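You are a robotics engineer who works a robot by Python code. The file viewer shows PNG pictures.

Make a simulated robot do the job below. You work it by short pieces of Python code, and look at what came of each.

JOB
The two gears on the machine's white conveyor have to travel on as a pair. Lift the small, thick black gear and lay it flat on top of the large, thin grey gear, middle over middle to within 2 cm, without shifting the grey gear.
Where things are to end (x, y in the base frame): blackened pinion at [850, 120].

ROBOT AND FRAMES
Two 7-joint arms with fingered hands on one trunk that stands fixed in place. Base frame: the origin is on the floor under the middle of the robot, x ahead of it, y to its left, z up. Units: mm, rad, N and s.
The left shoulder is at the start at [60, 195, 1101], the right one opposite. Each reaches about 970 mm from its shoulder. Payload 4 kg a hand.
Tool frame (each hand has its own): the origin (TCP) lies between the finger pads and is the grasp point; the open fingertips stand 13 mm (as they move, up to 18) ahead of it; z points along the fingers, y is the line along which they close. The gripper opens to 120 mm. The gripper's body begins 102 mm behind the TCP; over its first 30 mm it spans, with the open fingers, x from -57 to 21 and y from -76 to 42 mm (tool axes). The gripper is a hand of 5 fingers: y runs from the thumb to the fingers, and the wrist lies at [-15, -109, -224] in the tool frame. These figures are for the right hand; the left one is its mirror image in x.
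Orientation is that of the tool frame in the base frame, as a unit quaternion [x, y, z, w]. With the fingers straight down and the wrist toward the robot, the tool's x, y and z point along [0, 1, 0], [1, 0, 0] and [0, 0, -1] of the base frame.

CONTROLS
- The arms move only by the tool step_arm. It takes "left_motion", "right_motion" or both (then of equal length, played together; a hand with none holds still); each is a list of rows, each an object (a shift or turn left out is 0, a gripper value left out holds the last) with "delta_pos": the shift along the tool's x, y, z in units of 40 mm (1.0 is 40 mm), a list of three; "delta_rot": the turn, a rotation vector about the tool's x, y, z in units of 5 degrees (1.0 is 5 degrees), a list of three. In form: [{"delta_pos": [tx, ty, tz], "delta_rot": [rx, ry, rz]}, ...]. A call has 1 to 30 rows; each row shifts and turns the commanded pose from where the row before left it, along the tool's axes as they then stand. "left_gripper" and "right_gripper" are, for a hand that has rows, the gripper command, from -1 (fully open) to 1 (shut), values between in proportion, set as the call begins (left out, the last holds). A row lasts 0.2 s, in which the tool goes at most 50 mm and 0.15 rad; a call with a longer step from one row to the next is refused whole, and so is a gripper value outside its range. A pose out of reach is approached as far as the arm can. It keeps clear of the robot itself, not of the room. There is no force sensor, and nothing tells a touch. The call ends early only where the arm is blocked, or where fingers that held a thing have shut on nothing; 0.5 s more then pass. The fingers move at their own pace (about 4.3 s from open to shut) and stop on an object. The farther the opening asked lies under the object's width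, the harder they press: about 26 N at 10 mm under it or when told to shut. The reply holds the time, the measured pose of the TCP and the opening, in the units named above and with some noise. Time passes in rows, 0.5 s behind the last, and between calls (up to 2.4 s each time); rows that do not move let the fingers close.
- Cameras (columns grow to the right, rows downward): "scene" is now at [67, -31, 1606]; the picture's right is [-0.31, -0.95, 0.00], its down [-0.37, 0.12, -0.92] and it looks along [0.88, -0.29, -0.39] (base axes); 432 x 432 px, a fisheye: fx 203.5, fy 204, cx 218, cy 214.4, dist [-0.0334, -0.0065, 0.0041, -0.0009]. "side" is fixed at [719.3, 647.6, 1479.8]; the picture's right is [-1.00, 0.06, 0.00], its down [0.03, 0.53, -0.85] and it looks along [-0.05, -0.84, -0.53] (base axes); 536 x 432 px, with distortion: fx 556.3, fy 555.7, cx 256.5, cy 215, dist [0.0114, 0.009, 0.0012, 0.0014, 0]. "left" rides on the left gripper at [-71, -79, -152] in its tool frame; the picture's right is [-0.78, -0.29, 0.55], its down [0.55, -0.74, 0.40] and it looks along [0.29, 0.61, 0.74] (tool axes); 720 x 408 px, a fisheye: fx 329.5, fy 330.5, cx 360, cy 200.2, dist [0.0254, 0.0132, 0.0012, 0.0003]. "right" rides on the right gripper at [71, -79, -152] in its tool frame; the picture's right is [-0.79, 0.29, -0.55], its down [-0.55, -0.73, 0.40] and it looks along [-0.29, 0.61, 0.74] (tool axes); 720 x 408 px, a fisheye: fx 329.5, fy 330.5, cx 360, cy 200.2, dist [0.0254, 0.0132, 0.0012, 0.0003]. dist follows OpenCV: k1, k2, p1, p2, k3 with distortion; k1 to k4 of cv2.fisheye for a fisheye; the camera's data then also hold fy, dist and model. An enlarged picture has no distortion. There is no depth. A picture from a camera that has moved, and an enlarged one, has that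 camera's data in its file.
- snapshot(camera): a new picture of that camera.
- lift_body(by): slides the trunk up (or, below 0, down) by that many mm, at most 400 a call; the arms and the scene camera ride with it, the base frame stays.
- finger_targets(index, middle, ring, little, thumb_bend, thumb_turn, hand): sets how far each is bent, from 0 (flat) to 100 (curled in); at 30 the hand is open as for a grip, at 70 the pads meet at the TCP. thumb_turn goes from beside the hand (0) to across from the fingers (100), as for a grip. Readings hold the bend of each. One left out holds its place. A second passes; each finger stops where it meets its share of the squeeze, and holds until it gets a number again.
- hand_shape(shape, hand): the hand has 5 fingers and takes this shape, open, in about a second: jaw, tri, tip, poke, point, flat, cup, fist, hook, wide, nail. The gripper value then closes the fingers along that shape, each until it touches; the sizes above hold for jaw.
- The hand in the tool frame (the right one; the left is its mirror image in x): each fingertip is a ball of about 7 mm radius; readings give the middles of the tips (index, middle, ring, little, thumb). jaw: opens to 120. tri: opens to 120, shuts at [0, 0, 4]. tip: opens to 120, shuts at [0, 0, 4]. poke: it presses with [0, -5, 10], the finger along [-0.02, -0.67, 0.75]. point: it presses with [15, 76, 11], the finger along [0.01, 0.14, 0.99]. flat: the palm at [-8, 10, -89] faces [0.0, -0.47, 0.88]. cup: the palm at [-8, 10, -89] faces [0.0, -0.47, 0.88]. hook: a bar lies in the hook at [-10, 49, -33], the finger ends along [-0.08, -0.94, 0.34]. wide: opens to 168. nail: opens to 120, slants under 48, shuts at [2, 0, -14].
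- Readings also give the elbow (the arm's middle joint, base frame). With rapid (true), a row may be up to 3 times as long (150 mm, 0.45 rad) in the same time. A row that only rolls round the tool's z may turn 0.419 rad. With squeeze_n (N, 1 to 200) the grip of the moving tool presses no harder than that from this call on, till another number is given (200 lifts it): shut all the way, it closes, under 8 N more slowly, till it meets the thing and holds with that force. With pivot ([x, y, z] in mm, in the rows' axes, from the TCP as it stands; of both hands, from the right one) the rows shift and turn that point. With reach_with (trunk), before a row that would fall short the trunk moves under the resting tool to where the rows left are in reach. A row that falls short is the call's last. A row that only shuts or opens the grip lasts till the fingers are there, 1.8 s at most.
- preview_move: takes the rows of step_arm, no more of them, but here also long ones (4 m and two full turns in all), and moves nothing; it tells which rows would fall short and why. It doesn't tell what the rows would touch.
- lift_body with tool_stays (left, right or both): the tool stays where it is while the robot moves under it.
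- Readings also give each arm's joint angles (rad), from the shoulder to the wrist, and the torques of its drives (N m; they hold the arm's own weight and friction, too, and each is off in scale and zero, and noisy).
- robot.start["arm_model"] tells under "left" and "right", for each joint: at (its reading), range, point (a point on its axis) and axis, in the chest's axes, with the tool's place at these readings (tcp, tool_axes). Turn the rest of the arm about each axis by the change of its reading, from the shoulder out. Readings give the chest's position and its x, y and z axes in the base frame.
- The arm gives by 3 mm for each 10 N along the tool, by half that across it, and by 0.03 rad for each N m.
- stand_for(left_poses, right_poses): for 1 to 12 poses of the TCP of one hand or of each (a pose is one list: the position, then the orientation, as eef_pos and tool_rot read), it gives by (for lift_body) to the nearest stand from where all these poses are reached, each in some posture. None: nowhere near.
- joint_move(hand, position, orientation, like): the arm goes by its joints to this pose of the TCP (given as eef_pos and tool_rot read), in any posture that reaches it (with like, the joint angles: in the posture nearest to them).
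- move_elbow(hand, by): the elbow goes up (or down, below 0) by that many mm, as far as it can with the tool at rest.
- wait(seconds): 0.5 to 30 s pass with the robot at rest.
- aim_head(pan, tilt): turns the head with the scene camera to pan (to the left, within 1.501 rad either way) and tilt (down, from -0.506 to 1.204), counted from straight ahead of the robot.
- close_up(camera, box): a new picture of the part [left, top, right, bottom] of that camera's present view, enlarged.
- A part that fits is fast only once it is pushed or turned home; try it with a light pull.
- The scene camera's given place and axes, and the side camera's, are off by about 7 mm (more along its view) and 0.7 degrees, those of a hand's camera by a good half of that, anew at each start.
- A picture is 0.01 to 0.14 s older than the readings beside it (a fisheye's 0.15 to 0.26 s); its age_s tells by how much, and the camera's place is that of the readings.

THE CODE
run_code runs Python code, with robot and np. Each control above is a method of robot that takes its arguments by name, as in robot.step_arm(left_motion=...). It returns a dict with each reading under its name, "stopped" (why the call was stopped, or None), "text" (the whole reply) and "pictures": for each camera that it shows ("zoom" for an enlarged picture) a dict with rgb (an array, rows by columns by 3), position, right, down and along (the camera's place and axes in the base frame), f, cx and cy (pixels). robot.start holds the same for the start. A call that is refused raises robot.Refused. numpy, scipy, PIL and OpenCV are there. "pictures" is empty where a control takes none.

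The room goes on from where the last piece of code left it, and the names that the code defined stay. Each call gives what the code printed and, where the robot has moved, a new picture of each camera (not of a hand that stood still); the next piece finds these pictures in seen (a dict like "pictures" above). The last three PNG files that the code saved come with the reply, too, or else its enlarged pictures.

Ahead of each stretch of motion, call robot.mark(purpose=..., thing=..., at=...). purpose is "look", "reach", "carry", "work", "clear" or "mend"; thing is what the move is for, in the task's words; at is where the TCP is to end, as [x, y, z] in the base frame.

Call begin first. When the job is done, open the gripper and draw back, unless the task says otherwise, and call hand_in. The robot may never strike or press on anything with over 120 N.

Request:
begin()

```text
The code runs in /workdir/runs/start0.
time: 0.0
left_eef_pos: [500.4, 181.4, 1149.9]
left_tool_rot: [0.707, 0.707, -0.001, 0.0]
left_grip_width: 119.8
left_shape: jaw
left_bend: [30.0, 30.0, 30.0, 30.0, 30.0, 97.0]
left_fingertips: [[-5.8, 66.2, 5.1], [10.5, 66.9, 5.6], [28.0, 67.6, -0.5], [43.2, 69.1, -18.4], [-0.5, -67.3, 1.4]]
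left_joint angles: [-0.171, -0.133, 0.213, 2.208, -0.798, 0.691, 0.805]
left_joint torques: [-3.04, -5.93, 4.07, -12.03, -1.48, -0.67, -0.01]
left_elbow: [49.2, 311.4, 1435.2]
right_eef_pos: [557.2, -182.2, 1237.1]
right_tool_rot: [0.707, 0.707, 0.0, -0.001]
right_grip_width: 119.6
right_shape: jaw
right_bend: [30.0, 30.0, 30.0, 30.0, 30.0, 97.0]
right_fingertips: [[6.5, 67.1, 4.7], [-11.0, 66.9, 4.3], [-28.0, 68.3, -0.6], [-43.5, 68.9, -17.7], [0.0, -67.1, 2.2]]
right_joint angles: [-0.332, 0.01, 0.096, 1.813, -0.681, 0.918, 0.625]
right_joint torques: [-3.38, -8.9, 3.06, -11.6, -1.4, -0.68, -0.07]
right_elbow: [98.0, -298.3, 1437.2]
trunk travel left (down, up): [-523.0, 67.0]
chest position: [1.2, 0.5, 1102.2]
chest axes: [[1.0, -0.0002, -0.0011], [0.0002, 1.0, 0.0], [0.0011, 0.0, 1.0]]
head pan, tilt: [-0.314, 0.4]
at 0 s; pictures: scene, right, left, side
```

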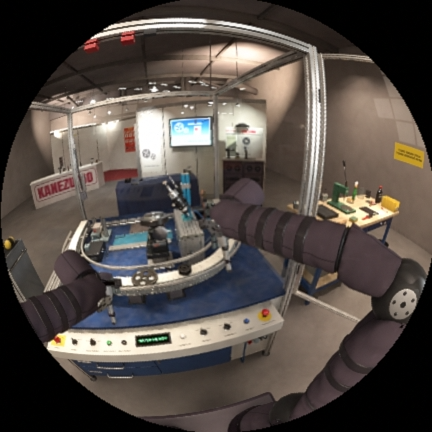

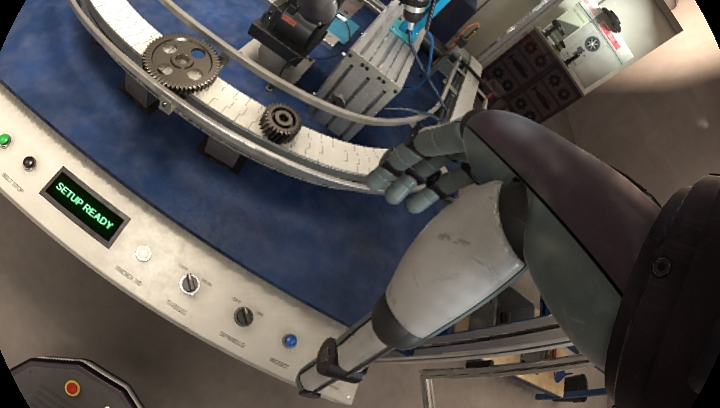

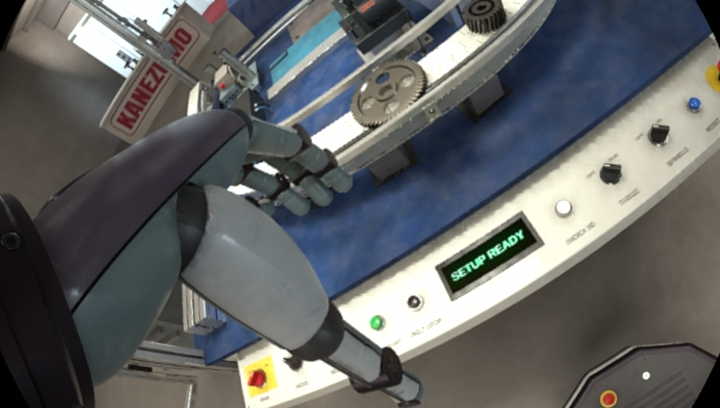

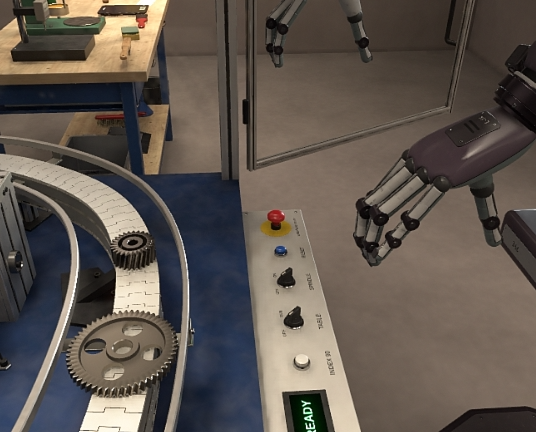

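```python
import pprint
from PIL import Image
S=robot.start
print(S.keys())
for k,p in S['pictures'].items():
    print(k,{a:(b if a!='rgb' else b.shape) for a,b in p.items()})
pprint.pprint(S['arm_model'])
zs={}
zs['side']=robot.close_up(camera='side',box=[30,215,230,415])['pictures']
zs['right']=robot.close_up(camera='right',box=[130,10,320,160])['pictures']
zs['scene']=robot.close_up(camera='scene',box=[115,220,215,320])['pictures']
for k,v in zs.items():
    for kk,p in v.items():
        print(k,kk,{a:(b if a!='rgb' else b.shape) for a,b in p.items()})
```

```text
dict_keys(['stopped', 'text', 'time', 'left_eef_pos', 'left_tool_rot', 'left_grip_width', 'left_shape', 'left_bend', 'left_fingertips', 'left_joint angles', 'left_joint torques', 'left_elbow', 'right_eef_pos', 'right_tool_rot', 'right_grip_width', 'right_shape', 'right_bend', 'right_fingertips', 'right_joint angles', 'right_joint torques', 'right_elbow', 'trunk travel left (down, up)', 'chest position', 'chest axes', 'head pan, tilt', 'pictures', 'arm_model'])
scene {'position': array([  67.,  -31., 1606.]), 'right': array([-3.095e-01, -9.509e-01,  4.000e-04]), 'down': array([-0.3713,  0.1205, -0.9207]), 'along': array([ 0.8754, -0.2851, -0.3903]), 'f': 203.5, 'cx': 218.0, 'cy': 214.4, 'fy': 204.0, 'dist': array([-0.0334, -0.0065,  0.0041, -0.0009]), 'model': 'fisheye', 'age_s': 0.261, 'rgb': (432, 432, 3)}
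right {'position': array([ 478.5, -111.9, 1387.8]), 'right': array([ 0.2917, -0.7851,  0.5463]), 'down': array([-0.735 , -0.5496, -0.3973]), 'along': array([ 0.6122, -0.2856, -0.7374]), 'f': 329.5, 'cx': 360.0, 'cy': 200.2, 'fy': 330.5, 'dist': array([0.0254, 0.0132, 0.0012, 0.0003]), 'model': 'fisheye', 'age_s': 0.215, 'rgb': (408, 720, 3)}
left {'position': array([ 423.2,  109.2, 1300.8]), 'right': array([-0.2926, -0.7854, -0.5455]), 'down': array([-0.7348,  0.5497, -0.3974]), 'along': array([ 0.612 ,  0.2845, -0.7379]), 'f': 329.5, 'cx': 360.0, 'cy': 200.2, 'fy': 330.5, 'dist': array([0.0254, 0.0132, 0.0012, 0.0003]), 'model': 'fisheye', 'age_s': 0.188, 'rgb': (408, 720, 3)}
side {'position': array([ 719.3,  647.6, 1479.8]), 'right': array([-0.9979,  0.0649,  0.    ]), 'down': array([ 0.0345,  0.5312, -0.8466]), 'along': array([-0.0549, -0.8448, -0.5323]), 'f': 556.3, 'cx': 256.5, 'cy': 215.0, 'fy': 555.7, 'dist': array([0.0114, 0.009 , 0.0012, 0.0014, 0.    ]), 'model': 'radial', 'age_s': 0.058, 'rgb': (432, 536, 3)}
{'left': {'at': [-0.17122,
                 -0.13317,
                 0.21293,
                 2.20819,
                 -0.79692,
                 0.6915,
                 0.80529],
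          'axis': [[-0.001, 0.3429, 0.9394],
                   [0.1708, 0.9256, -0.3377],
                   [0.1318, -0.3611, -0.9232],
                   [0.3732, 0.8808, -0.2913],
                   [-0.8164, 0.4609, 0.3479],
                   [0.576, 0.6929, 0.4338],
                   [-0.6027, 0.0015, 0.798]],
          'point': [[58.9, 137.6, -155.8],
                    [58.8, 194.6, 0.4],
                    [44.8, 232.8, 97.9],
                    [46.9, 310.3, 335.0],
                    [156.0, 262.2, 329.2],
                    [389.7, 196.3, 273.7],
                    [431.9, 196.2, 217.9]],
          'range': [[-2.25147, 2.25147],
                    [-1.46608, 2.05949],
                    [-2.56563, 2.56563],
                    [0.03491, 2.56563],
                    [-2.86234, 2.86234],
                    [-2.00713, 2.00713],
                    [-3.00197, 3.00197]],
          'slides': [False, False, False, False, False, False, False],
          'tcp': [498.5, 180.9, 50.2],
          'tool_axes': [[0.0009, 1.0, -0.0012],
                        [1.0, -0.0009, 0.0011],
                        [0.0011, -0.0012, -1.0]]},
 'right': {'at': [-0.33249,
                  0.0103,
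                  0.09599,
                  1.81392,
                  -0.68068,
                  0.91769,
                  0.62413],
           'axis': [[0.001, 0.3429, -0.9394],
                    [-0.3267, 0.8879, 0.3238],
                    [0.0087, -0.3397, 0.9405],
                    [-0.4158, 0.8541, 0.3124],
                    [0.8806, 0.4639, -0.0965],
                    [-0.4662, 0.8116, -0.352],
                    [0.6026, 0.0, -0.798]],
           'point': [[58.9, -137.7, -155.8],
                     [58.8, -194.7, 0.3],
                     [59.7, -230.6, 99.7],
                     [96.1, -299.5, 336.7],
                     [204.4, -255.9, 361.4],
                     [446.4, -196.9, 361.0],
                     [488.6, -196.9, 305.2]],
           'range': [[-2.25147, 2.25147],
                     [-1.46608, 2.05949],
                     [-2.56563, 2.56563],
                     [0.03491, 2.56563],
                     [-2.86234, 2.86234],
                     [-2.00713, 2.00713],
                     [-3.00197, 3.00197]],
           'slides': [False, False, False, False, False, False, False],
           'tcp': [555.2, -181.9, 137.4],
           'tool_axes': [[0.0001, 1.0, 0.0001],
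                         [1.0, -0.0001, 0.001],
                         [0.001, 0.0001, -1.0]]}}
side zoom {'position': array([ 719.3,  647.6, 1479.8]), 'right': array([-0.9979,  0.0649,  0.    ]), 'down': array([ 0.0345,  0.5312, -0.8466]), 'along': array([-0.0549, -0.8448, -0.5323]), 'f': 1208.3, 'cx': 542.6, 'cy': 0.1, 'age_s': 0.058, 'rgb': (434, 536, 3)}
right zoom {'position': array([ 478.5, -111.9, 1387.8]), 'right': array([ 0.2917, -0.7851,  0.5463]), 'down': array([-0.735 , -0.5496, -0.3973]), 'along': array([ 0.6122, -0.2856, -0.7374]), 'f': 888.4, 'cx': 828.6, 'cy': 756.2, 'age_s': 0.215, 'rgb': (720, 720, 3)}
scene zoom {'position': array([  67.,  -31., 1606.]), 'right': array([-3.095e-01, -9.509e-01,  4.000e-04]), 'down': array([-0.3713,  0.1205, -0.9207]), 'along': array([ 0.8754, -0.2851, -0.3903]), 'f': 693.2, 'cx': 441.4, 'cy': -19.2, 'age_s': 0.261, 'rgb': (432, 432, 3)}
at 0 s; pictures: 002_zoom.png, 003_zoom.png, 004_zoom.png
```

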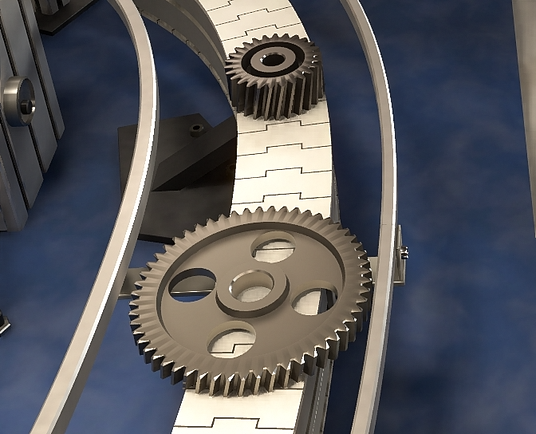

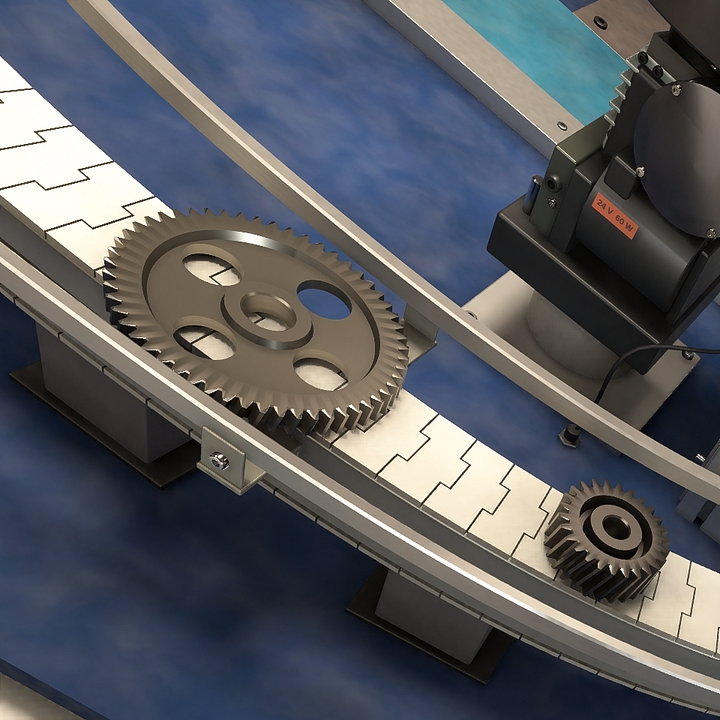

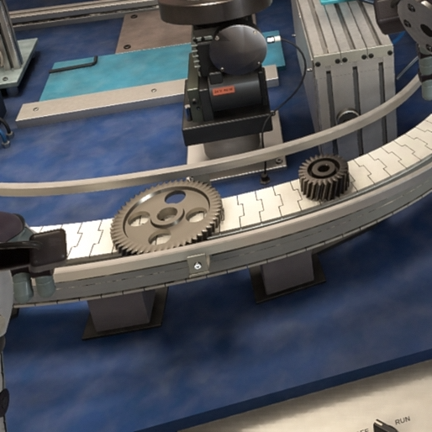

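```python
def cu(cam,box): return robot.close_up(camera=cam,box=box)['pictures']['zoom']
Z={}
Z['ps']=cu('side',[90,210,180,290])
Z['pr']=cu('right',[245,88,315,158])
Z['pl']=cu('left',[450,0,520,60])
for k,p in Z.items(): print(k,p['f'],p['cx'],p['cy'],p['rgb'].shape)
```

```text
ps 3012.0 925.7 27.3 (434, 536, 3)
pr 2685.9 1051.1 1025.3 (720, 720, 3)
pl 2398.1 -710.5 1803.6 (720, 720, 3)
at 0 s; pictures: 005_zoom.png, 006_zoom.png, 007_zoom.png
```

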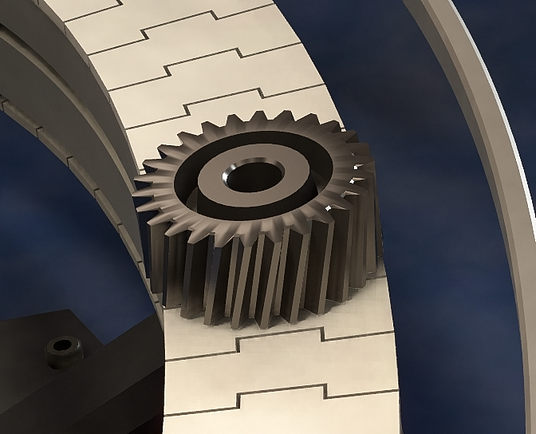

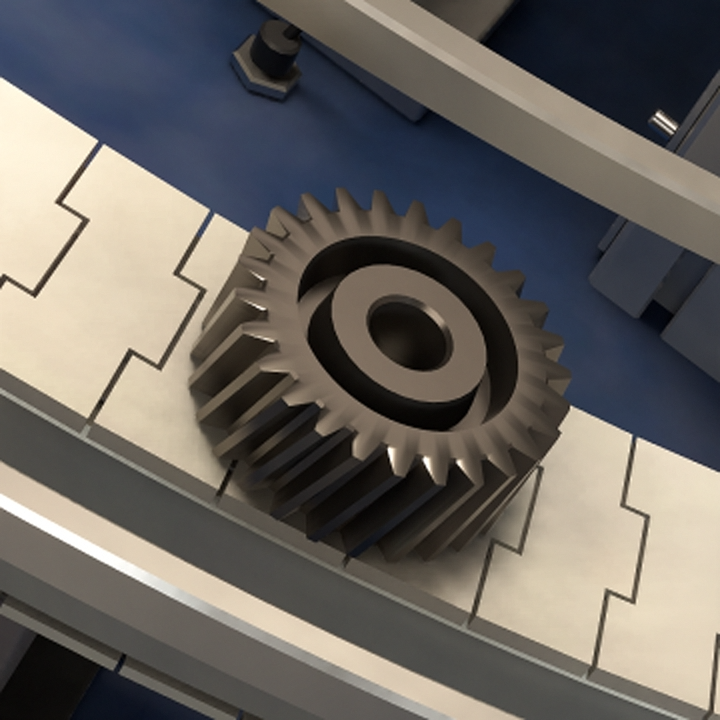

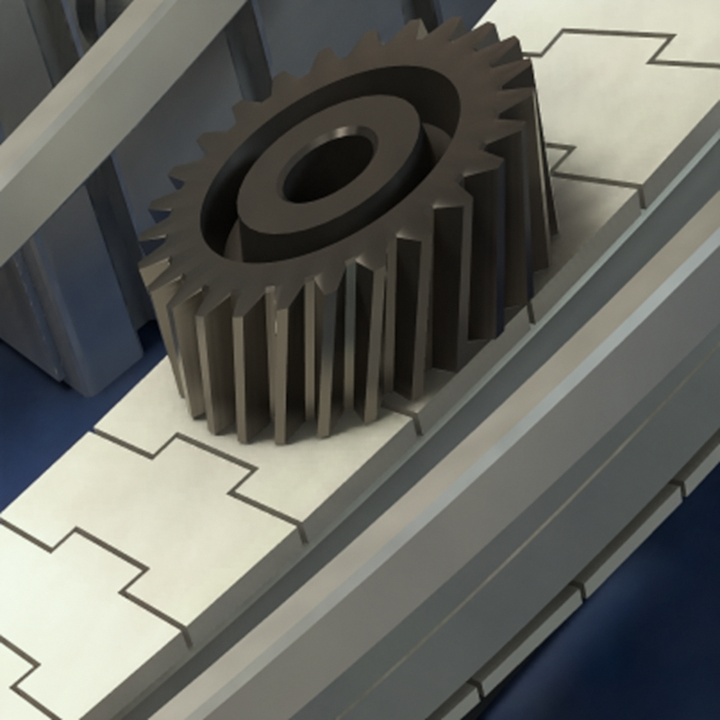

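```python
Z['gs']=cu('side',[55,295,195,410])
Z['gr']=cu('right',[132,20,232,115])
Z['gl']=cu('left',[338,45,448,140])
for k,p in Z.items(): print(k,p['f'],p['cx'],p['cy'],p['rgb'].shape)
```

```text
ps 3012.0 925.7 27.3 (434, 536, 3)
pr 2685.9 1051.1 1025.3 (720, 720, 3)
pl 2398.1 -710.5 1803.6 (720, 720, 3)
gs 2102.5 764.5 -302.1 (434, 536, 3)
gr 1461.1 1328.3 1084.8 (720, 720, 3)
gl 1970.1 141.6 1049.5 (720, 720, 3)
at 0 s; pictures: 008_zoom.png, 009_zoom.png, 010_zoom.png
```

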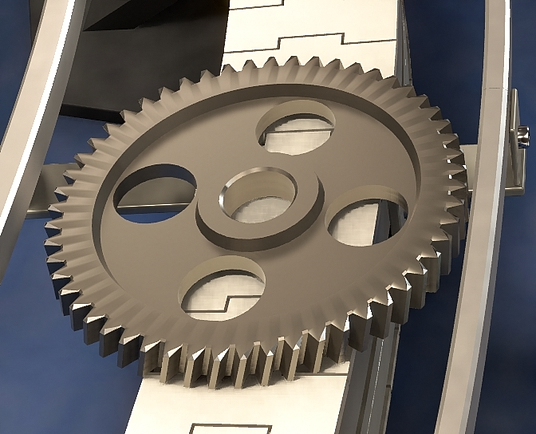

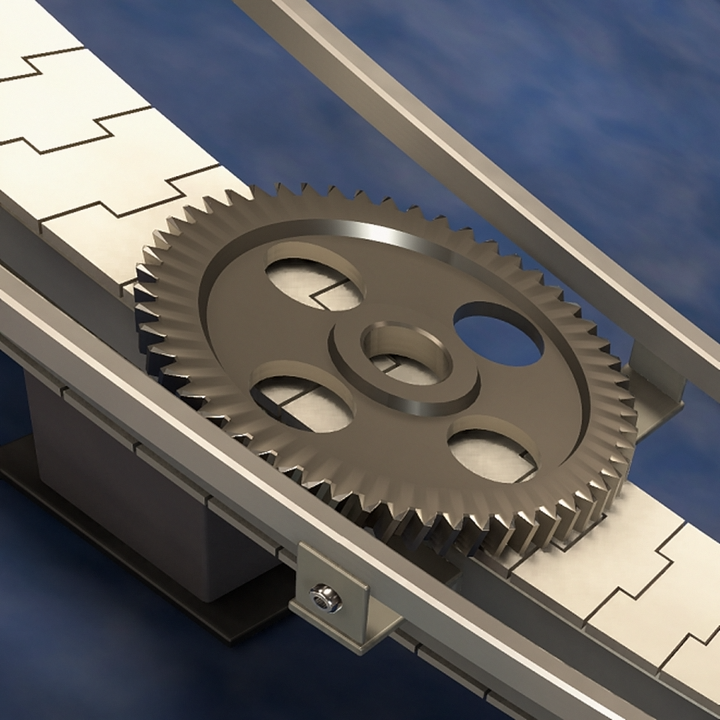

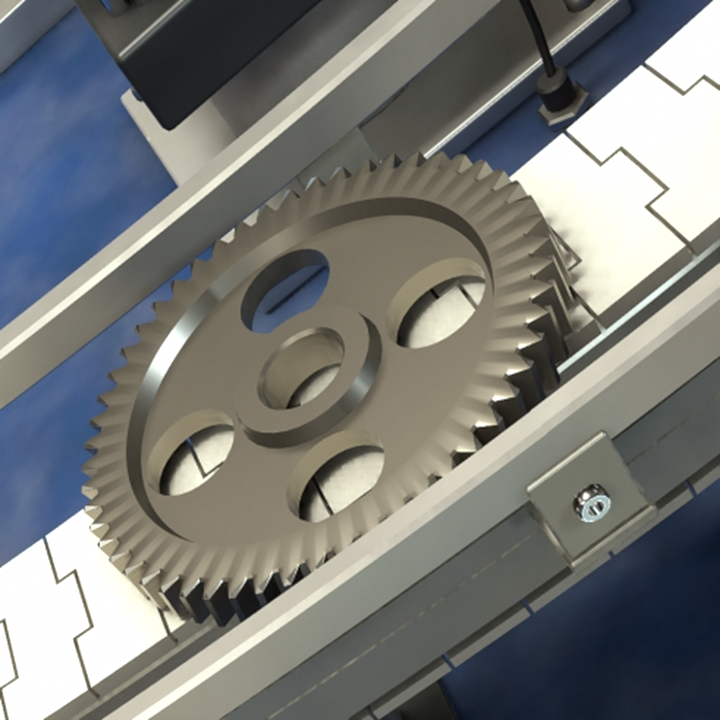

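```python
def ray(p,u,v):
    d=p['along']+p['right']*(u-p['cx'])/p['f']+p['down']*(v-p['cy'])/p.get('fy',p['f'])
    return np.array(p['position'],float),d/np.linalg.norm(d)
def tri(obs):
    A=np.zeros((3,3));b=np.zeros(3);R=[ray(*o) for o in obs]
    for o,d in R:
        M=np.eye(3)-np.outer(d,d);A+=M;b+=M@o
    X=np.linalg.solve(A,b)
    return X.round(1),[round(float(np.linalg.norm(np.cross(X-o,d))),1) for o,d in R]
def onz(p,u,v,z):
    o,d=ray(p,u,v);return o+d*(z-o[2])/d[2]
def proj(p,X):
    q=np.array(X,float)-p['position'];z=q@p['along']
    return np.array([p['cx']+p['f']*(q@p['right'])/z,p['cy']+p['f']*(q@p['down'])/z]).T
Z['sc']=zs['scene']['zoom']
P=[(Z['ps'],253,174),(Z['pr'],409,333),(Z['pl'],329,165),(Z['sc'],324,166)]
G=[(Z['gs'],258,195),(Z['gr'],405,352),(Z['gl'],301,367),(Z['sc'],168,213)]
for O in (P,G):
    print(tri(O),tri(O[:3]),tri(O[1:3]),tri(O[:2]))
print('screw',tri([(Z['gr'],324,599),(Z['gl'],594,508),(Z['gs'],528,136),(Z['sc'],198,266)]))
print('belt',tri([(Z['pr'],177,272),(Z['pl'],154,457),(Z['ps'],238,351)]),tri([(Z['pr'],132,350),(Z['pl'],231,493),(Z['ps'],323,341)]))
print('belt',tri([(Z['pr'],177,272),(Z['pl'],154,457)]),tri([(Z['pr'],132,350),(Z['pl'],231,493)]))
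```

```text
(array([875.8, -98.7, 975.2]), [9.2, 10.7, 9.3, 23.6]) (array([870.5, -87.1, 978. ]), [3.7, 1.4, 3.6]) (array([870.6, -87.7, 980.2]), [1.9, 1.9]) (array([870.2, -87.8, 975.4]), [1.9, 1.9])
(array([863.4, 113.9, 961. ]), [10.7, 8.5, 11.6, 26.0]) (array([860.2, 124.4, 962.7]), [4.7, 2.8, 3.3]) (array([865.6, 124.5, 960.7]), [1.7, 1.7]) (array([859.8, 123.5, 960.3]), [3.4, 3.4])
screw (array([774. ,  76.5, 944.7]), [8.2, 10.6, 9.5, 24.0])
belt (array([873.4, -42.2, 948.1]), [1.9, 3.3, 4.2]) (array([849.8, -45.5, 947.8]), [1.8, 3.2, 4.1])
belt (array([875.9, -43.2, 948.5]), [1.7, 1.7]) (array([851.8, -46.5, 948.5]), [1.6, 1.6])
at 0 s; pictures: none, as the robot has not moved
```

```python
import cv2
from scipy.spatial.transform import Rotation as Rot
from scipy.optimize import least_squares
def circ(pts):
    pts=np.array(pts)[:,:2]
    A=np.c_[2*pts,np.ones(len(pts))];s=np.linalg.lstsq(A,(pts**2).sum(1),rcond=None)[0]
    r=np.sqrt(s[2]+s[0]**2+s[1]**2);return s[:2].round(1),round(r,1),(np.linalg.norm(pts-s[:2],axis=1)-r).round(1)
print('pin r',circ([onz(Z['pr'],u,v,978) for u,v in [(275,208),(304,194),(340,188),(379,191),(418,201),(456,219),(492,243),(522,272),(546,305),(563,340),(570,375),(398,474),(436,482),(266,369),(246,334),(237,295)]]))
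print('pin s',circ([onz(Z['ps'],u,v,978) for u,v in [(134,178),(133,194),(137,209),(150,222),(166,235),(191,243),(218,246),(247,246),(277,241),(304,233),(260,111),(287,111),(312,114),(334,121),(206,121),(180,133)]]))
print('gear r',circ([onz(Z['gr'],u,v,962) for u,v in [(254,185),(305,183),(360,191),(470,228),(563,288),(629,377),(636,437),(607,497),(530,528),(430,523),(330,495),(222,424),(151,344),(136,268),(185,203)]]))
print('gear s',circ([onz(Z['gs'],u,v,962) for u,v in [(250,59),(337,59),(424,95),(465,169),(449,255),(371,317),(257,356),(143,346),(62,291),(45,228),(78,152),(160,88)]]))
# rails: plane sweep
rails={'outer_top':{'r':[(0,256),(300,459),(500,565),(720,661)],'s':None}}
Z['wr']=cu('right',[200,0,460,200])
Z['ws']=cu('side',[0,130,260,340])
Z['wc']=cu('scene',[100,150,250,300])
```

```text
pin r (array([870.3, -88.7]), np.float64(34.7), array([ 0.1,  0. , -0. , -0.1,  0.1,  0. ,  0.2,  0.1, -0. , -0. , -0.2,
        0.3,  0. , -0.4,  0.1,  0.1]))
pin s (array([867.5, -80.5]), np.float64(34.3), array([ 0.1, -0.2, -0.1, -0.6,  0.4,  0.3,  0. ,  0.2, -0.1, -0.1, -0. ,
       -0.1,  0.1, -0.1,  0.4, -0.1]))
gear r (array([863. , 121.3]), np.float64(69.8), array([-0. ,  0. , -0.5, -0.4,  0.2, -0.3, -0.8,  1. ,  1. , -0.4,  0. ,
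       -1.7, -0. ,  0.7,  1. ]))
gear s (array([855.3, 128.1]), np.float64(69.4), array([ 0.3, -0.5, -0.9, -1.1,  2.5,  0. , -0.3, -1.2, -0.3,  0.4,  0.5,
        0.5]))
at 0 s; pictures: 011_zoom.png, 012_zoom.png, 013_zoom.png
```

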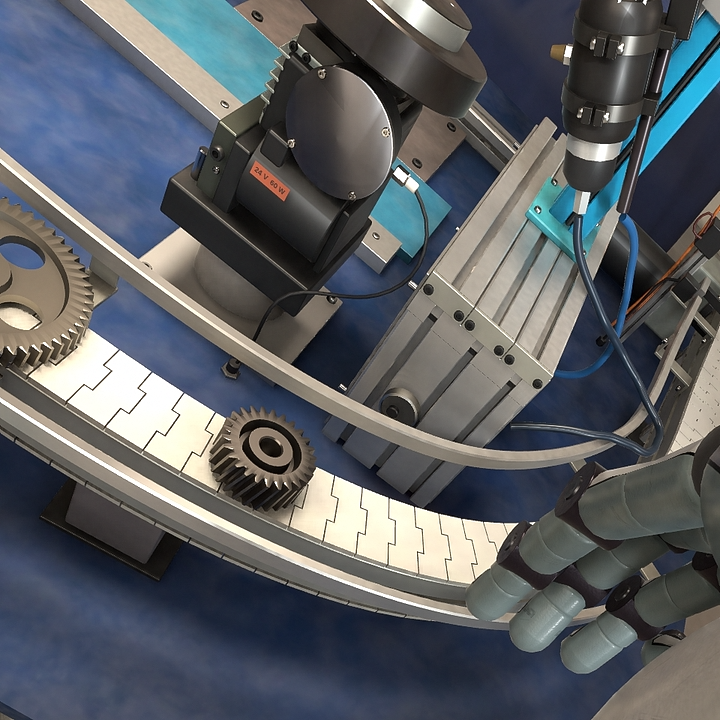

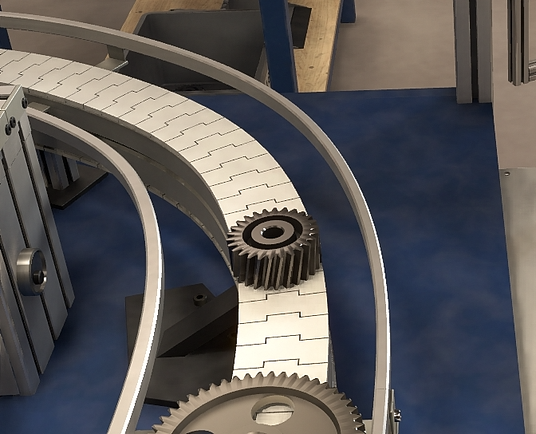

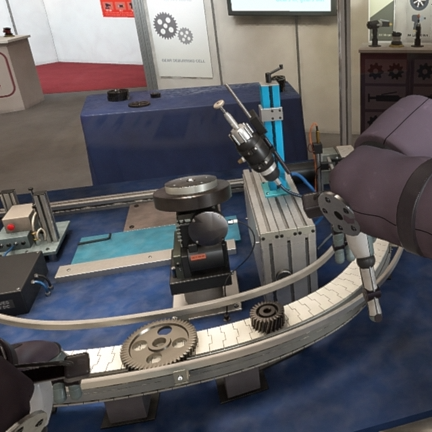

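```python
Z['zs']=zs['side']['zoom'];Z['zr']=zs['right']['zoom']
camof={'ps':'s','gs':'s','ws':'s','zs':'s','pr':'r','gr':'r','wr':'r','zr':'r','pl':'l','gl':'l','sc':'c','wc':'c'}
pts={'P':[('ps',253,174),('pr',409,333),('pl',329,165),('sc',324,166)],
'G':[('gs',258,195),('gr',405,352),('gl',301,367),('sc',168,213)],
'screw':[('gr',324,599),('gl',594,508),('gs',528,136),('sc',198,266)],
'b1':[('pr',177,272),('pl',154,457),('ps',238,351)],
'b2':[('pr',132,350),('pl',231,493),('ps',323,341)],
'b3':[('pr',213,212),('pl',93,431),('ps',165,361)],
'b4':[('pr',90,421),('pl',303,525),('ps',396,332)],
'b5':[('gr',168,181),('gl',58,582),('gs',192,424)],
'b6':[('gr',103,203),('gl',75,641),('gs',270,426)],
}
pts['b5']=[('gr',184,194),('gl',75,571),('gs',192,424)]
pts['b6']=[('gr',118,217),('gl',92,629),('gs',270,426)]
for k,v in pts.items(): print(k,tri([(Z[a],u,w) for a,u,w in v if camof[a]!='c']))
def adj(p,c):
    q=dict(p);R=Rot.from_rotvec(c[3:]).as_matrix()
    q['position']=p['position']+c[:3]
    for a in('right','down','along'):q[a]=R@p[a]
    return q
names=list(pts);cams='srlc'
sig={'s':(5,.008),'c':(6,.009),'r':(2.8,.005),'l':(2.8,.005)}
def res(x,usep=True):
    C={c:x[6*i:6*i+6] for i,c in enumerate(cams)};X=dict(zip(names,x[24:].reshape(-1,3)));r=[]
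    for c in cams: r+=list(C[c][:3]/sig[c][0])+list(C[c][3:]/sig[c][1])
    for n in names:
        for a,u,v in pts[n]: r+=list((proj(adj(Z[a],C[camof[a]]),X[n])-[u,v])/1.5)
    zb=[X[n][2] for n in names if n[0]=='b'];r+=list((zb-np.mean(zb))/.3)
    if usep:r+=list((X['G'][:2]-[850,120])/3)
    return np.array(r)
x0=np.r_[np.zeros(24),np.concatenate([tri([(Z[a],u,w) for a,u,w in pts[n]])[0] for n in names])]
for up in(False,True):
    s=least_squares(res,x0,args=(up,),x_scale='jac');X=dict(zip(names,s.x[24:].reshape(-1,3).round(1)));print(up,s.cost,X);print(s.x[:24].reshape(4,6).round(4))
C={c:s.x[6*i:6*i+6] for i,c in enumerate(cams)}
A={k:adj(Z[k],C[camof[k]]) for k in camof}
for z in(955,960,965,970,975):
    print(z,'outer s',[onz(A['ws'],u,v,z)[:2].round() .tolist() for u,v in[(380,350),(377,270),(356,200)]],'r',[onz(A['zr'],u,v,z)[:2].round().tolist() for u,v in[(300,463),(500,575),(700,660)]])
    print(z,'inner s',[onz(A['ws'],u,v,z)[:2].round().tolist() for u,v in[(143,350),(154,270),(143,200)]],'r',[onz(A['zr'],u,v,z)[:2].round().tolist() for u,v in[(400,273),(550,380),(700,455)]])
print('block corner',tri([(A['wr'],421,284),(A['ws'],22,86)]),tri([(A['wr'],421,284),(A['sc'],310,63)]),tri([(A['wr'],553,374),(A['sc'],392,43)]))
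print('motor base',tri([(A['wr'],169,181),(A['sc'],183,130)]),tri([(A['wr'],303,290),(A['sc'],272,112)]))
print('drill',tri([(A['wr'],582,208),(A['wc'],281,183)]))
```

```text
P (array([870.5, -87.1, 978. ]), [3.7, 1.4, 3.6])
G (array([860.2, 124.4, 962.7]), [4.7, 2.8, 3.3])
screw (array([771.4,  86.5, 946.5]), [2.9, 2.1, 4.0])
b1 (array([873.4, -42.2, 948.1]), [1.9, 3.3, 4.2])
b2 (array([849.8, -45.5, 947.8]), [1.8, 3.2, 4.1])
b3 (array([893.6, -39.6, 947.6]), [2.1, 3.5, 4.1])
b4 (array([829.1, -48.4, 947.7]), [1.5, 3.2, 3.9])
b5 (array([871.2, 207.1, 948.9]), [4.2, 3.1, 4.9])
b6 (array([847.2, 209.6, 948.6]), [4.4, 3.1, 4.7])
False 15.238578475590947 {'P': array([867.3, -87.3, 981.2]), 'G': array([857.4, 122.7, 965.4]), 'screw': array([769. ,  85. , 949.1]), 'b1': array([870.5, -42.9, 951.1]), 'b2': array([846.9, -46.1, 951. ]), 'b3': array([890.4, -40.1, 950.9]), 'b4': array([826.3, -49. , 951. ]), 'b5': array([868.7, 204.9, 951.1]), 'b6': array([844.7, 207.3, 951. ])}
[[ 2.3592e+00 -2.3681e+00  1.7880e+00 -2.4000e-03 -4.4000e-03 -6.7000e-03]
 [-2.2839e+00 -4.8340e-01  2.8278e+00 -2.5000e-03  5.0000e-04  7.3000e-03]
 [ 1.9340e+00 -9.1670e-01 -3.2472e+00 -1.0000e-03  1.9000e-03 -3.3000e-03]
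 [-1.7910e+00  9.8387e+00 -6.4870e-01  1.7200e-02  4.9000e-03  1.5900e-02]]
True 16.738497844695342 {'P': array([862.7, -86.7, 983.7]), 'G': array([853. , 121.7, 968. ]), 'screw': array([765.3,  84.4, 951.9]), 'b1': array([865.9, -42.6, 953.9]), 'b2': array([842.4, -45.9, 953.7]), 'b3': array([885.6, -39.9, 953.6]), 'b4': array([822. , -48.7, 953.7]), 'b5': array([864.3, 203.4, 953.8]), 'b6': array([840.4, 205.8, 953.7])}
[[ 4.1230e-01 -6.6384e+00  1.0552e+00 -2.6000e-03 -2.5000e-03 -7.7000e-03]
 [-3.2963e+00 -6.5800e-02  2.6442e+00 -1.7000e-03  1.8000e-03  7.3000e-03]
 [ 8.6490e-01 -1.4838e+00 -2.7341e+00 -1.0000e-03  2.6000e-03 -4.0000e-03]
 [-1.5165e+00  9.8559e+00 -1.1069e+00  1.7200e-02  5.4000e-03  1.5700e-02]]
955 outer s [[780.0, 22.0], [786.0, -71.0], [807.0, -171.0]] r [[791.0, 59.0], [805.0, -51.0], [840.0, -173.0]]
955 inner s [[944.0, 10.0], [956.0, -84.0], [985.0, -184.0]] r [[955.0, 108.0], [962.0, 4.0], [996.0, -100.0]]
960 outer s [[779.0, 28.0], [785.0, -64.0], [806.0, -163.0]] r [[787.0, 57.0], [801.0, -52.0], [836.0, -173.0]]
960 inner s [[942.0, 16.0], [953.0, -77.0], [982.0, -177.0]] r [[949.0, 105.0], [956.0, 3.0], [990.0, -100.0]]
965 outer s [[779.0, 34.0], [784.0, -58.0], [805.0, -155.0]] r [[784.0, 55.0], [798.0, -52.0], [832.0, -172.0]]
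965 inner s [[940.0, 22.0], [951.0, -70.0], [980.0, -169.0]] r [[944.0, 103.0], [950.0, 2.0], [984.0, -100.0]]
970 outer s [[778.0, 40.0], [784.0, -51.0], [804.0, -148.0]] r [[780.0, 53.0], [794.0, -53.0], [828.0, -171.0]]
970 inner s [[938.0, 28.0], [949.0, -64.0], [977.0, -161.0]] r [[938.0, 100.0], [945.0, 0.0], [978.0, -100.0]]
975 outer s [[778.0, 46.0], [783.0, -44.0], [804.0, -140.0]] r [[777.0, 51.0], [790.0, -54.0], [823.0, -170.0]]
975 inner s [[936.0, 34.0], [947.0, -57.0], [975.0, -153.0]] r [[933.0, 98.0], [939.0, -1.0], [972.0, -100.0]]
block corner (array([1019. , -109.5, 1083.9]), [20.3, 20.3]) (array([1123.4, -102.9, 1000.1]), [2.5, 2.5]) (array([1140.4, -250.7, 1006.9]), [0.0, 0.0])
motor base (array([1091.3,  114.3,  934.2]), [0.6, 0.6]) (array([1050.5,  -28.5,  965. ]), [0.6, 0.6])
drill (array([1146.3, -173.3, 1131.9]), [0.6, 0.6])
at 0 s; pictures: none, as the robot has not moved
```

```python
R0=np.array([[0,1,0],[1,0,0],[0,0,-1.]]).T
def ori(yaw,tilt,pitch=0):
    # tilt>0: wrist toward tool +x (index side); pitch>0: wrist toward the thumb side
    return Rot.from_euler('z',yaw,degrees=True)*Rot.from_matrix(R0)*Rot.from_euler('x',-pitch,degrees=True)*Rot.from_euler('y',-tilt,degrees=True)
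am=S['arm_model']['right']
def fk(q,am=am):
    R=np.eye(3);t=np.zeros(3);P=[]
    for a,p,d in zip(am['axis'],am['point'],np.array(q)-am['at']):
        a=np.array(a);p=np.array(p);P.append(R@p+t)
        Rj=Rot.from_rotvec(a/np.linalg.norm(a)*d).as_matrix();t=R@(p-Rj@p)+t;R=R@Rj
    return R@am['tcp']+t,R@np.array(am['tool_axes']).T,np.array(P)
q0=np.array(am['at'])
for e in(0.035,.2,.4,.6,.8,1.0):
    q=q0.copy();q[3]=e;Pp=fk(q)[2];print(e,np.linalg.norm(Pp[5]-Pp[1]).round())
Pk=np.array([864,-87,975.]);Pl=np.array([853,121,990.])
for cand in[(10,0,0),(20,0,10),(20,0,15),(-18,-20,4),(50,20,5),(60,25,5),(60,30,5),(75,25,5),(75,30,5),(90,30,5),(90,35,0)]:
    o=ori(*cand);out=[]
    for p in(Pk,Pl):
        w=p+o.apply([-15,-109,-224])
        r=robot.stand_for(right_poses=[list(p)+list(o.as_quat())])
        out.append((w.round().tolist(),round(np.linalg.norm(w-[60,-195,1101])),r['text'][:90]))
    print(cand,out)
```

```text
0.035 711.0
0.2 717.0
0.4 718.0
0.6 712.0
0.8 698.0
1.0 678.0
(10, 0, 0) [([759.0, -121.0, 1199.0], 710, 'by: None'), ([748.0, 87.0, 1214.0], 752, 'by: None')]
(20, 0, 10) [([732.0, -151.0, 1177.0], 677, 'by: 0.0'), ([721.0, 57.0, 1192.0], 713, 'by: None')]
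(20, 0, 15) [([716.0, -157.0, 1163.0], 660, 'by: 0.0'), ([705.0, 51.0, 1178.0], 694, 'by: None')]
(-18, -20, 4) [([719.0, -135.0, 1172.0], 665, 'by: 0.0'), ([708.0, 73.0, 1187.0], 706, 'by: None')]
(50, 20, 5) [([734.0, -144.0, 1180.0], 681, 'by: 0.0'), ([723.0, 64.0, 1195.0], 718, 'by: None')]
(60, 25, 5) [([730.0, -156.0, 1174.0], 675, 'by: 0.0'), ([719.0, 52.0, 1189.0], 709, 'by: None')]
(60, 30, 5) [([715.0, -147.0, 1166.0], 660, 'by: 0.0'), ([704.0, 61.0, 1181.0], 698, 'by: None')]
(75, 25, 5) [([753.0, -189.0, 1174.0], 697, 'by: None'), ([742.0, 19.0, 1189.0], 720, 'by: None')]
(75, 30, 5) [([736.0, -183.0, 1166.0], 679, 'by: 0.0'), ([725.0, 25.0, 1181.0], 705, 'by: None')]
(90, 30, 5) [([765.0, -213.0, 1166.0], 708, 'by: None'), ([754.0, -5.0, 1181.0], 724, 'by: None')]
(90, 35, 0) [([748.0, -196.0, 1167.0], 691, 'by: None'), ([737.0, 12.0, 1182.0], 712, 'by: None')]
at 0 s; pictures: scene, side
```

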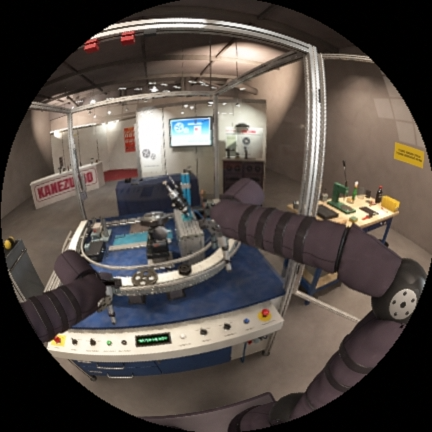

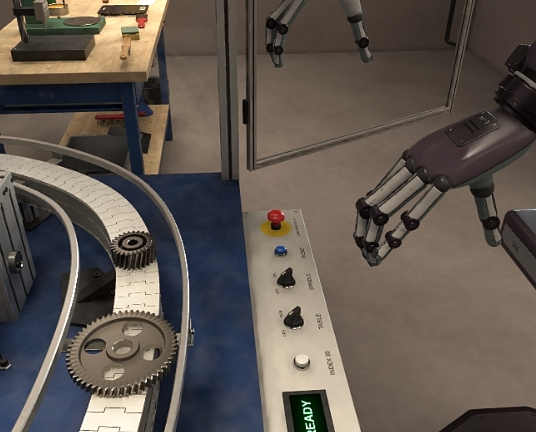

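```python
from scipy.spatial.transform import Slerp
def rows_from(p0,o0,poses):
    rows=[];p=np.array(p0,float);o=o0
    for p1,o1 in poses:
        rows.append({'delta_pos':(o.inv().apply(np.array(p1)-p)/40).tolist(),'delta_rot':(np.degrees((o.inv()*o1).as_rotvec())/5).tolist()})
        p=np.array(p1,float);o=o1
    return rows
pR=np.array(S['right_eef_pos']);oR=Rot.from_quat(S['right_tool_rot'])
pL=np.array(S['left_eef_pos']);oL=Rot.from_quat(S['left_tool_rot'])
up=np.array([0,0,1.])
def test(hand,a,b):
    o1=ori(*a);o2=ori(*b)
    poses=[(Pk+[-30,0,70],o1),(Pk,o1),(Pk+45*up,o1),(Pl+30*up,o2),(Pl,o2)]
    p,o=(pR,oR) if hand=='right' else (pL,oL)
    r=robot.preview_move(**{hand+'_motion':rows_from(p,o,poses)})
    sg=1 if hand=='right' else -1
    print(hand,a,b,[round(np.linalg.norm(p+o.apply([-15*sg,-109,-224])-[60,-195*sg,1101])) for p,o in poses],r['text'][:500])
test('right',(60,25,5),(60,25,5))
test('right',(65,30,5),(58,30,5))
test('right',(70,35,5),(62,35,5))
test('right',(70,40,5),(65,40,5))
test('right',(60,30,10),(55,30,10))
test('right',(20,0,15),(15,0,15))
test('right',(20,0,20),(15,0,20))
test('left',(-58,-30,5),(-58,-30,5))
test('left',(-62,-35,5),(-62,-35,5))
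```

```text
right (60, 25, 5) (60, 25, 5) [657, 675, 682, 714, 709] every row is in reach
right fingertips at the last pose, as now bent (base frame): [[884.0, 181.0, 989.0], [897.0, 173.0, 997.0], [908.0, 166.0, 1008.0], [913.0, 162.0, 1031.0], [820.0, 63.0, 983.0]]
right (65, 30, 5) (58, 30, 5) [646, 665, 671, 702, 698] every row is in reach
right fingertips at the last pose, as now bent (base frame): [[886.0, 180.0, 989.0], [898.0, 171.0, 998.0], [909.0, 165.0, 1011.0], [911.0, 162.0, 1034.0], [818.0, 64.0, 983.0]]
right (70, 35, 5) (62, 35, 5) [635, 655, 660, 690, 687] every row is in reach
right fingertips at the last pose, as now bent (base frame): [[883.0, 181.0, 989.0], [895.0, 174.0, 999.0], [904.0, 169.0, 1013.0], [906.0, 167.0, 1036.0], [823.0, 62.0, 983.0]]
right (70, 40, 5) (65, 40, 5) [619, 640, 644, 678, 675] every row is in reach
right fingertips at the last pose, as now bent (base frame): [[880.0, 183.0, 989.0], [891.0, 176.0, 1000.0], [900.0, 172.0, 1015.0], [900.0, 171.0, 1038.0], [826.0, 60.0, 983.0]]
right (60, 30, 10) (55, 30, 10) [630, 650, 655, 687, 684] every row is in reach
right fingertips at the last pose, as now bent (base frame): [[889.0, 178.0, 995.0], [900.0, 168.0, 1004.0], [910.0, 160.0, 1016.0], [911.0, 155.0, 1039.0], [816.0, 67.0, 978.0]]
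right (20, 0, 15) (15, 0, 15) [641, 660, 666, 698, 694] every row is in reach
right fingertips at the last pose, as now bent (base frame): [[915.0, 144.0, 1003.0], [919.0, 127.0, 1003.0], [923.0, 111.0, 1009.0], [924.0, 95.0, 1026.0], [791.0, 104.0, 971.0]]
right (20, 0, 20) (15, 0, 20) [623, 643, 648, 680, 677] every row is in reach
right fingertips at the last pose, as now bent (base frame): [[914.0, 143.0, 1009.0], [918.0, 127.0, 1009.0], [922.0, 110.0, 1014.0], [920.0, 95.0, 1031.0], [793.0, 105.0, 966.0]]
left (-58, -30, 5) (-58, -30, 5) [677, 695, 700, 652, 647] every row is in reach
left fingertips at the last pose, as now bent (base frame): [[886.0, 62.0, 990.0], [898.0, 70.0, 998.0], [908.0, 77.0, 1011.0], [911.0, 80.0, 1034.0], [818.0, 177.0, 984.0]]
left (-62, -35, 5) (-62, -35, 5) [665, 683, 689, 640, 636] every row is in reach
left fingertips at the last pose, as now bent (base frame): [[882.0, 60.0, 990.0], [894.0, 67.0, 999.0], [904.0, 72.0, 1013.0], [905.0, 74.0, 1037.0], [822.0, 180.0, 984.0]]
at 0 s; pictures: scene, side
```

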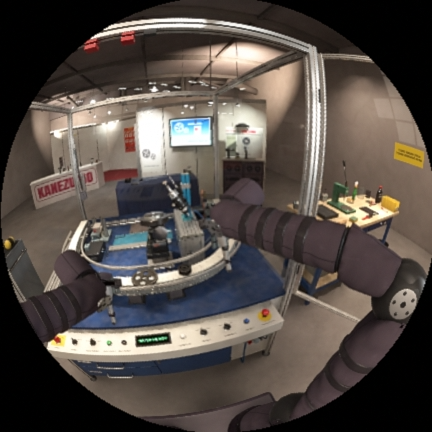

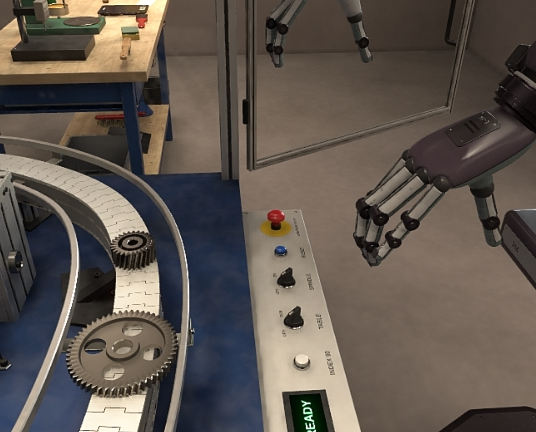

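```python
def ease(n):
    t=np.arange(1,n+1)/n;return .5-.5*np.cos(np.pi*t)
def bez(ps,s):
    ps=[np.array(p,float) for p in ps]
    while len(ps)>1: ps=[a+(b-a)*s for a,b in zip(ps,ps[1:])]
    return ps[0]
cur=[pR.copy(),oR]
def path(ctrl,o1,n):
    sl=Slerp([0,1],Rot.concatenate([cur[1],o1]))
    return [(bez([cur[0]]+list(ctrl),s),sl(min(s,1))) for s in ease(n)]
def go(poses,**kw):
    rows=rows_from(cur[0],cur[1],poses)
    r=robot.step_arm(right_motion=rows,**kw)
    cur[0],cur[1]=np.array(poses[-1][0],float),poses[-1][1]
    show(r);return r
def show(r):
    print('stopped',r['stopped'],'t',r['time'])
    for k in r:
        if k.startswith('right_') or k.startswith('chest p'):print(k,r[k])
    o=Rot.from_quat(r['right_tool_rot']);print('tips',(o.apply(r['right_fingertips'])+r['right_eef_pos']).round(1).tolist())
    print('err',(r['right_eef_pos']-cur[0]).round(1),np.degrees((o*cur[1].inv()).as_rotvec()).round(2))
oP=ori(68,30,4);oG=ori(60,30,4)
test('right',(68,30,4),(60,30,4))
pre=Pk+[-18,0,62]
poses=path([[780,-110,1180],pre],oP,13)
print(robot.preview_move(right_motion=rows_from(cur[0],cur[1],poses))['text'])
rw=rows_from(cur[0],cur[1],poses);print(max(np.linalg.norm(x['delta_pos'])*40 for x in rw),max(np.linalg.norm(x['delta_rot'])*5 for x in rw))
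poses=path([[780,-110,1180],pre],oP,15)
robot.mark(purpose='reach',thing='small black gear (blackened pinion)',at=Pk.tolist())
r=robot.hand_shape(shape='tri',hand='right');show(r)
r=go(poses,right_gripper=-0.67)
```

```text
right (68, 30, 4) (60, 30, 4) [652, 670, 676, 705, 701] every row is in reach
right fingertips at the last pose, as now bent (base frame): [[884.0, 181.0, 988.0], [896.0, 173.0, 997.0], [907.0, 167.0, 1010.0], [910.0, 164.0, 1033.0], [820.0, 63.0, 984.0]]
every row is in reach
right fingertips at the last pose, as now bent (base frame): [[868.0, -24.0, 1035.0], [882.0, -30.0, 1044.0], [893.0, -34.0, 1057.0], [897.0, -36.0, 1080.0], [821.0, -149.0, 1032.0]]
45.33072762640362 8.770474603222949
stopped None t 0.9
right_eef_pos [557.6, -181.7, 1237.2]
right_tool_rot [0.707, 0.707, 0.0, -0.001]
right_grip_width 120.1
right_shape tri
right_bend [30.0, 30.0, 92.0, 93.0, 30.0, 97.0]
right_fingertips [[9.5, 67.1, 5.1], [-8.9, 67.6, 5.0], [-24.5, -11.0, -59.1], [-39.1, -11.9, -67.8], [-0.1, -67.1, 1.2]]
right_joint angles [-0.333, 0.012, 0.096, 1.812, -0.681, 0.92, 0.625]
right_joint torques [-3.14, -9.07, 3.2, -11.95, -1.41, -0.66, -0.04]
right_elbow [97.4, -298.7, 1434.9]
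chest position [1.2, 0.5, 1102.2]
tips [[624.7, -172.2, 1232.0], [625.2, -190.6, 1232.1], [546.7, -206.3, 1296.3], [545.8, -220.9, 1305.0], [490.5, -181.8, 1236.1]]
err [0.4 0.5 0.1] [0. 0. 0.]
stopped None t 5.4
right_eef_pos [845.4, -88.3, 1037.6]
right_tool_rot [0.193, 0.946, -0.019, 0.26]
right_grip_width 100.5
right_shape tri
right_bend [37.0, 37.0, 95.0, 96.0, 37.0, 98.0]
right_fingertips [[9.1, 57.2, 4.8], [-9.0, 57.3, 5.8], [-23.9, -9.4, -66.4], [-37.7, -10.5, -73.3], [0.6, -57.7, 3.8]]
right_joint angles [0.098, 0.908, 0.581, 1.143, -0.672, 0.531, -0.878]
right_joint torques [-7.3, -23.83, 5.09, -8.77, -0.87, -0.95, 0.04]
right_elbow [355.5, -266.8, 1282.4]
chest position [1.9, 0.5, 1101.9]
tips [[862.0, -32.8, 1032.6], [876.8, -39.3, 1040.8], [828.6, -96.4, 1106.3], [835.7, -101.4, 1119.1], [825.1, -142.0, 1030.3]]
err [-0.6 -1.3  0.6] [-0.29  0.1  -0.07]
at 5 s; pictures: scene, right, side
```

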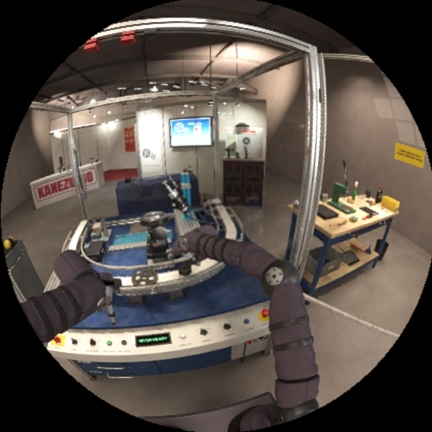

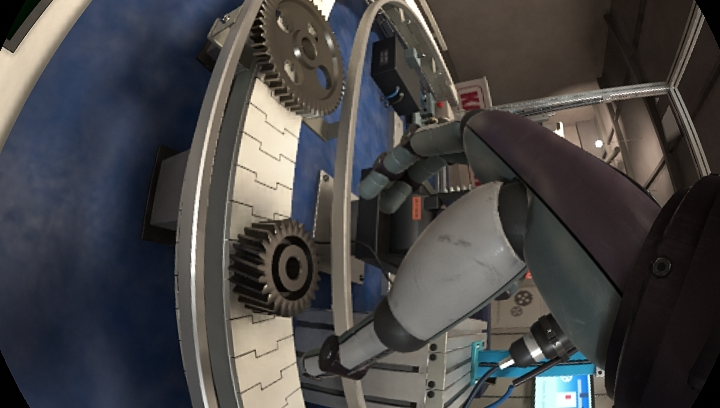

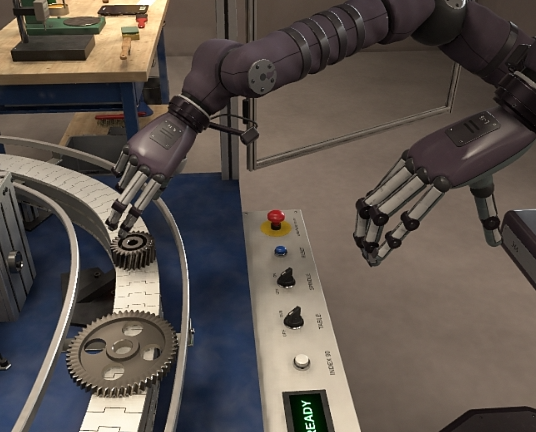

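```python
r1=r
Z['p2']=cu('right',[220,150,430,390])
Z['g2']=cu('right',[240,0,360,120])
Z['s2']=cu('side',[80,170,200,275])
for k in('p2','g2','s2'):p=Z[k];print(k,{a:(b if a!='rgb' else b.shape) for a,b in p.items()})
print(proj(Z['p2'],X['P']),proj(Z['g2'],X['G']))
```

```text
p2 {'position': array([ 685.1, -114.9, 1128.3]), 'right': array([0.4642, 0.063 , 0.8835]), 'down': array([ 0.351 , -0.929 , -0.1182]), 'along': array([ 0.8132,  0.3649, -0.4533]), 'f': 853.6, 'cx': 472.4, 'cy': 138.3, 'age_s': 0.235, 'rgb': (720, 720, 3)}
g2 {'position': array([ 685.1, -114.9, 1128.3]), 'right': array([0.4642, 0.063 , 0.8835]), 'down': array([ 0.351 , -0.929 , -0.1182]), 'along': array([ 0.8132,  0.3649, -0.4533]), 'f': 1536.3, 'cx': 690.3, 'cy': 1099.4, 'age_s': 0.235, 'rgb': (720, 720, 3)}
s2 {'position': array([ 719.3,  647.6, 1479.8]), 'right': array([-0.9979,  0.0649,  0.    ]), 'down': array([ 0.0345,  0.5312, -0.8466]), 'along': array([-0.0549, -0.8448, -0.5323]), 'f': 2295.4, 'cx': 748.8, 'cy': 186.1, 'age_s': 0.111, 'rgb': (434, 536, 3)}
[303.68263124 344.59292155] [436.72371679 361.64357954]
at 5 s; pictures: 052_zoom.png, 053_zoom.png, 054_zoom.png
```

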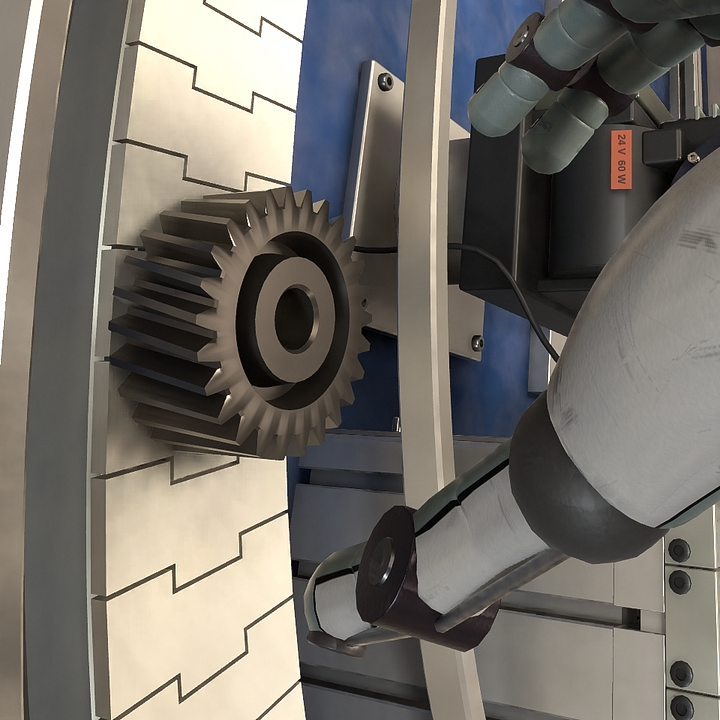

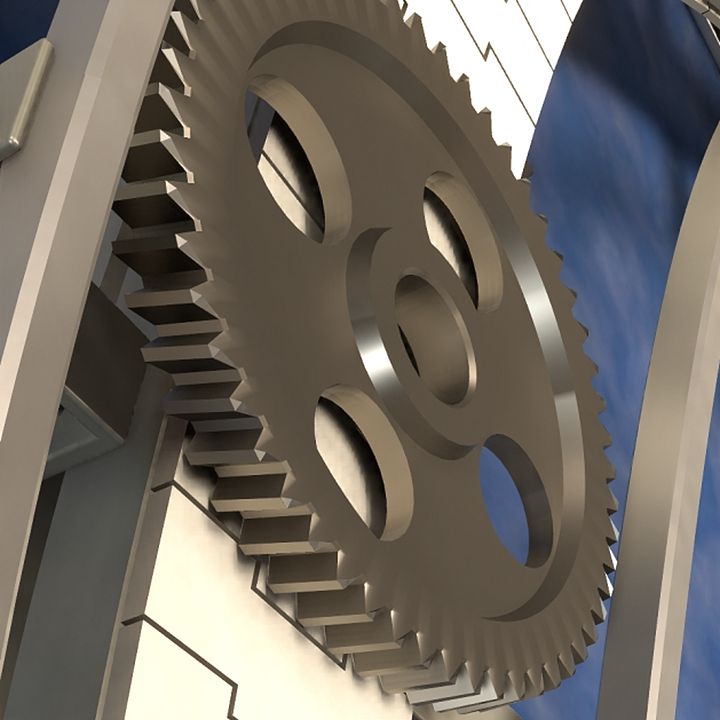

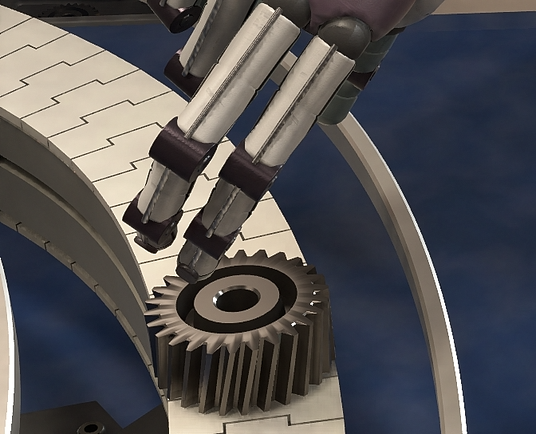

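```python
Z['l2']=cu('left',[420,0,520,60])
Z['p3']=cu('right',[225,165,335,330])
Z['c2']=cu('scene',[155,222,215,282])
```

```text
at 5 s; pictures: 055_zoom.png, 056_zoom.png, 057_zoom.png
```

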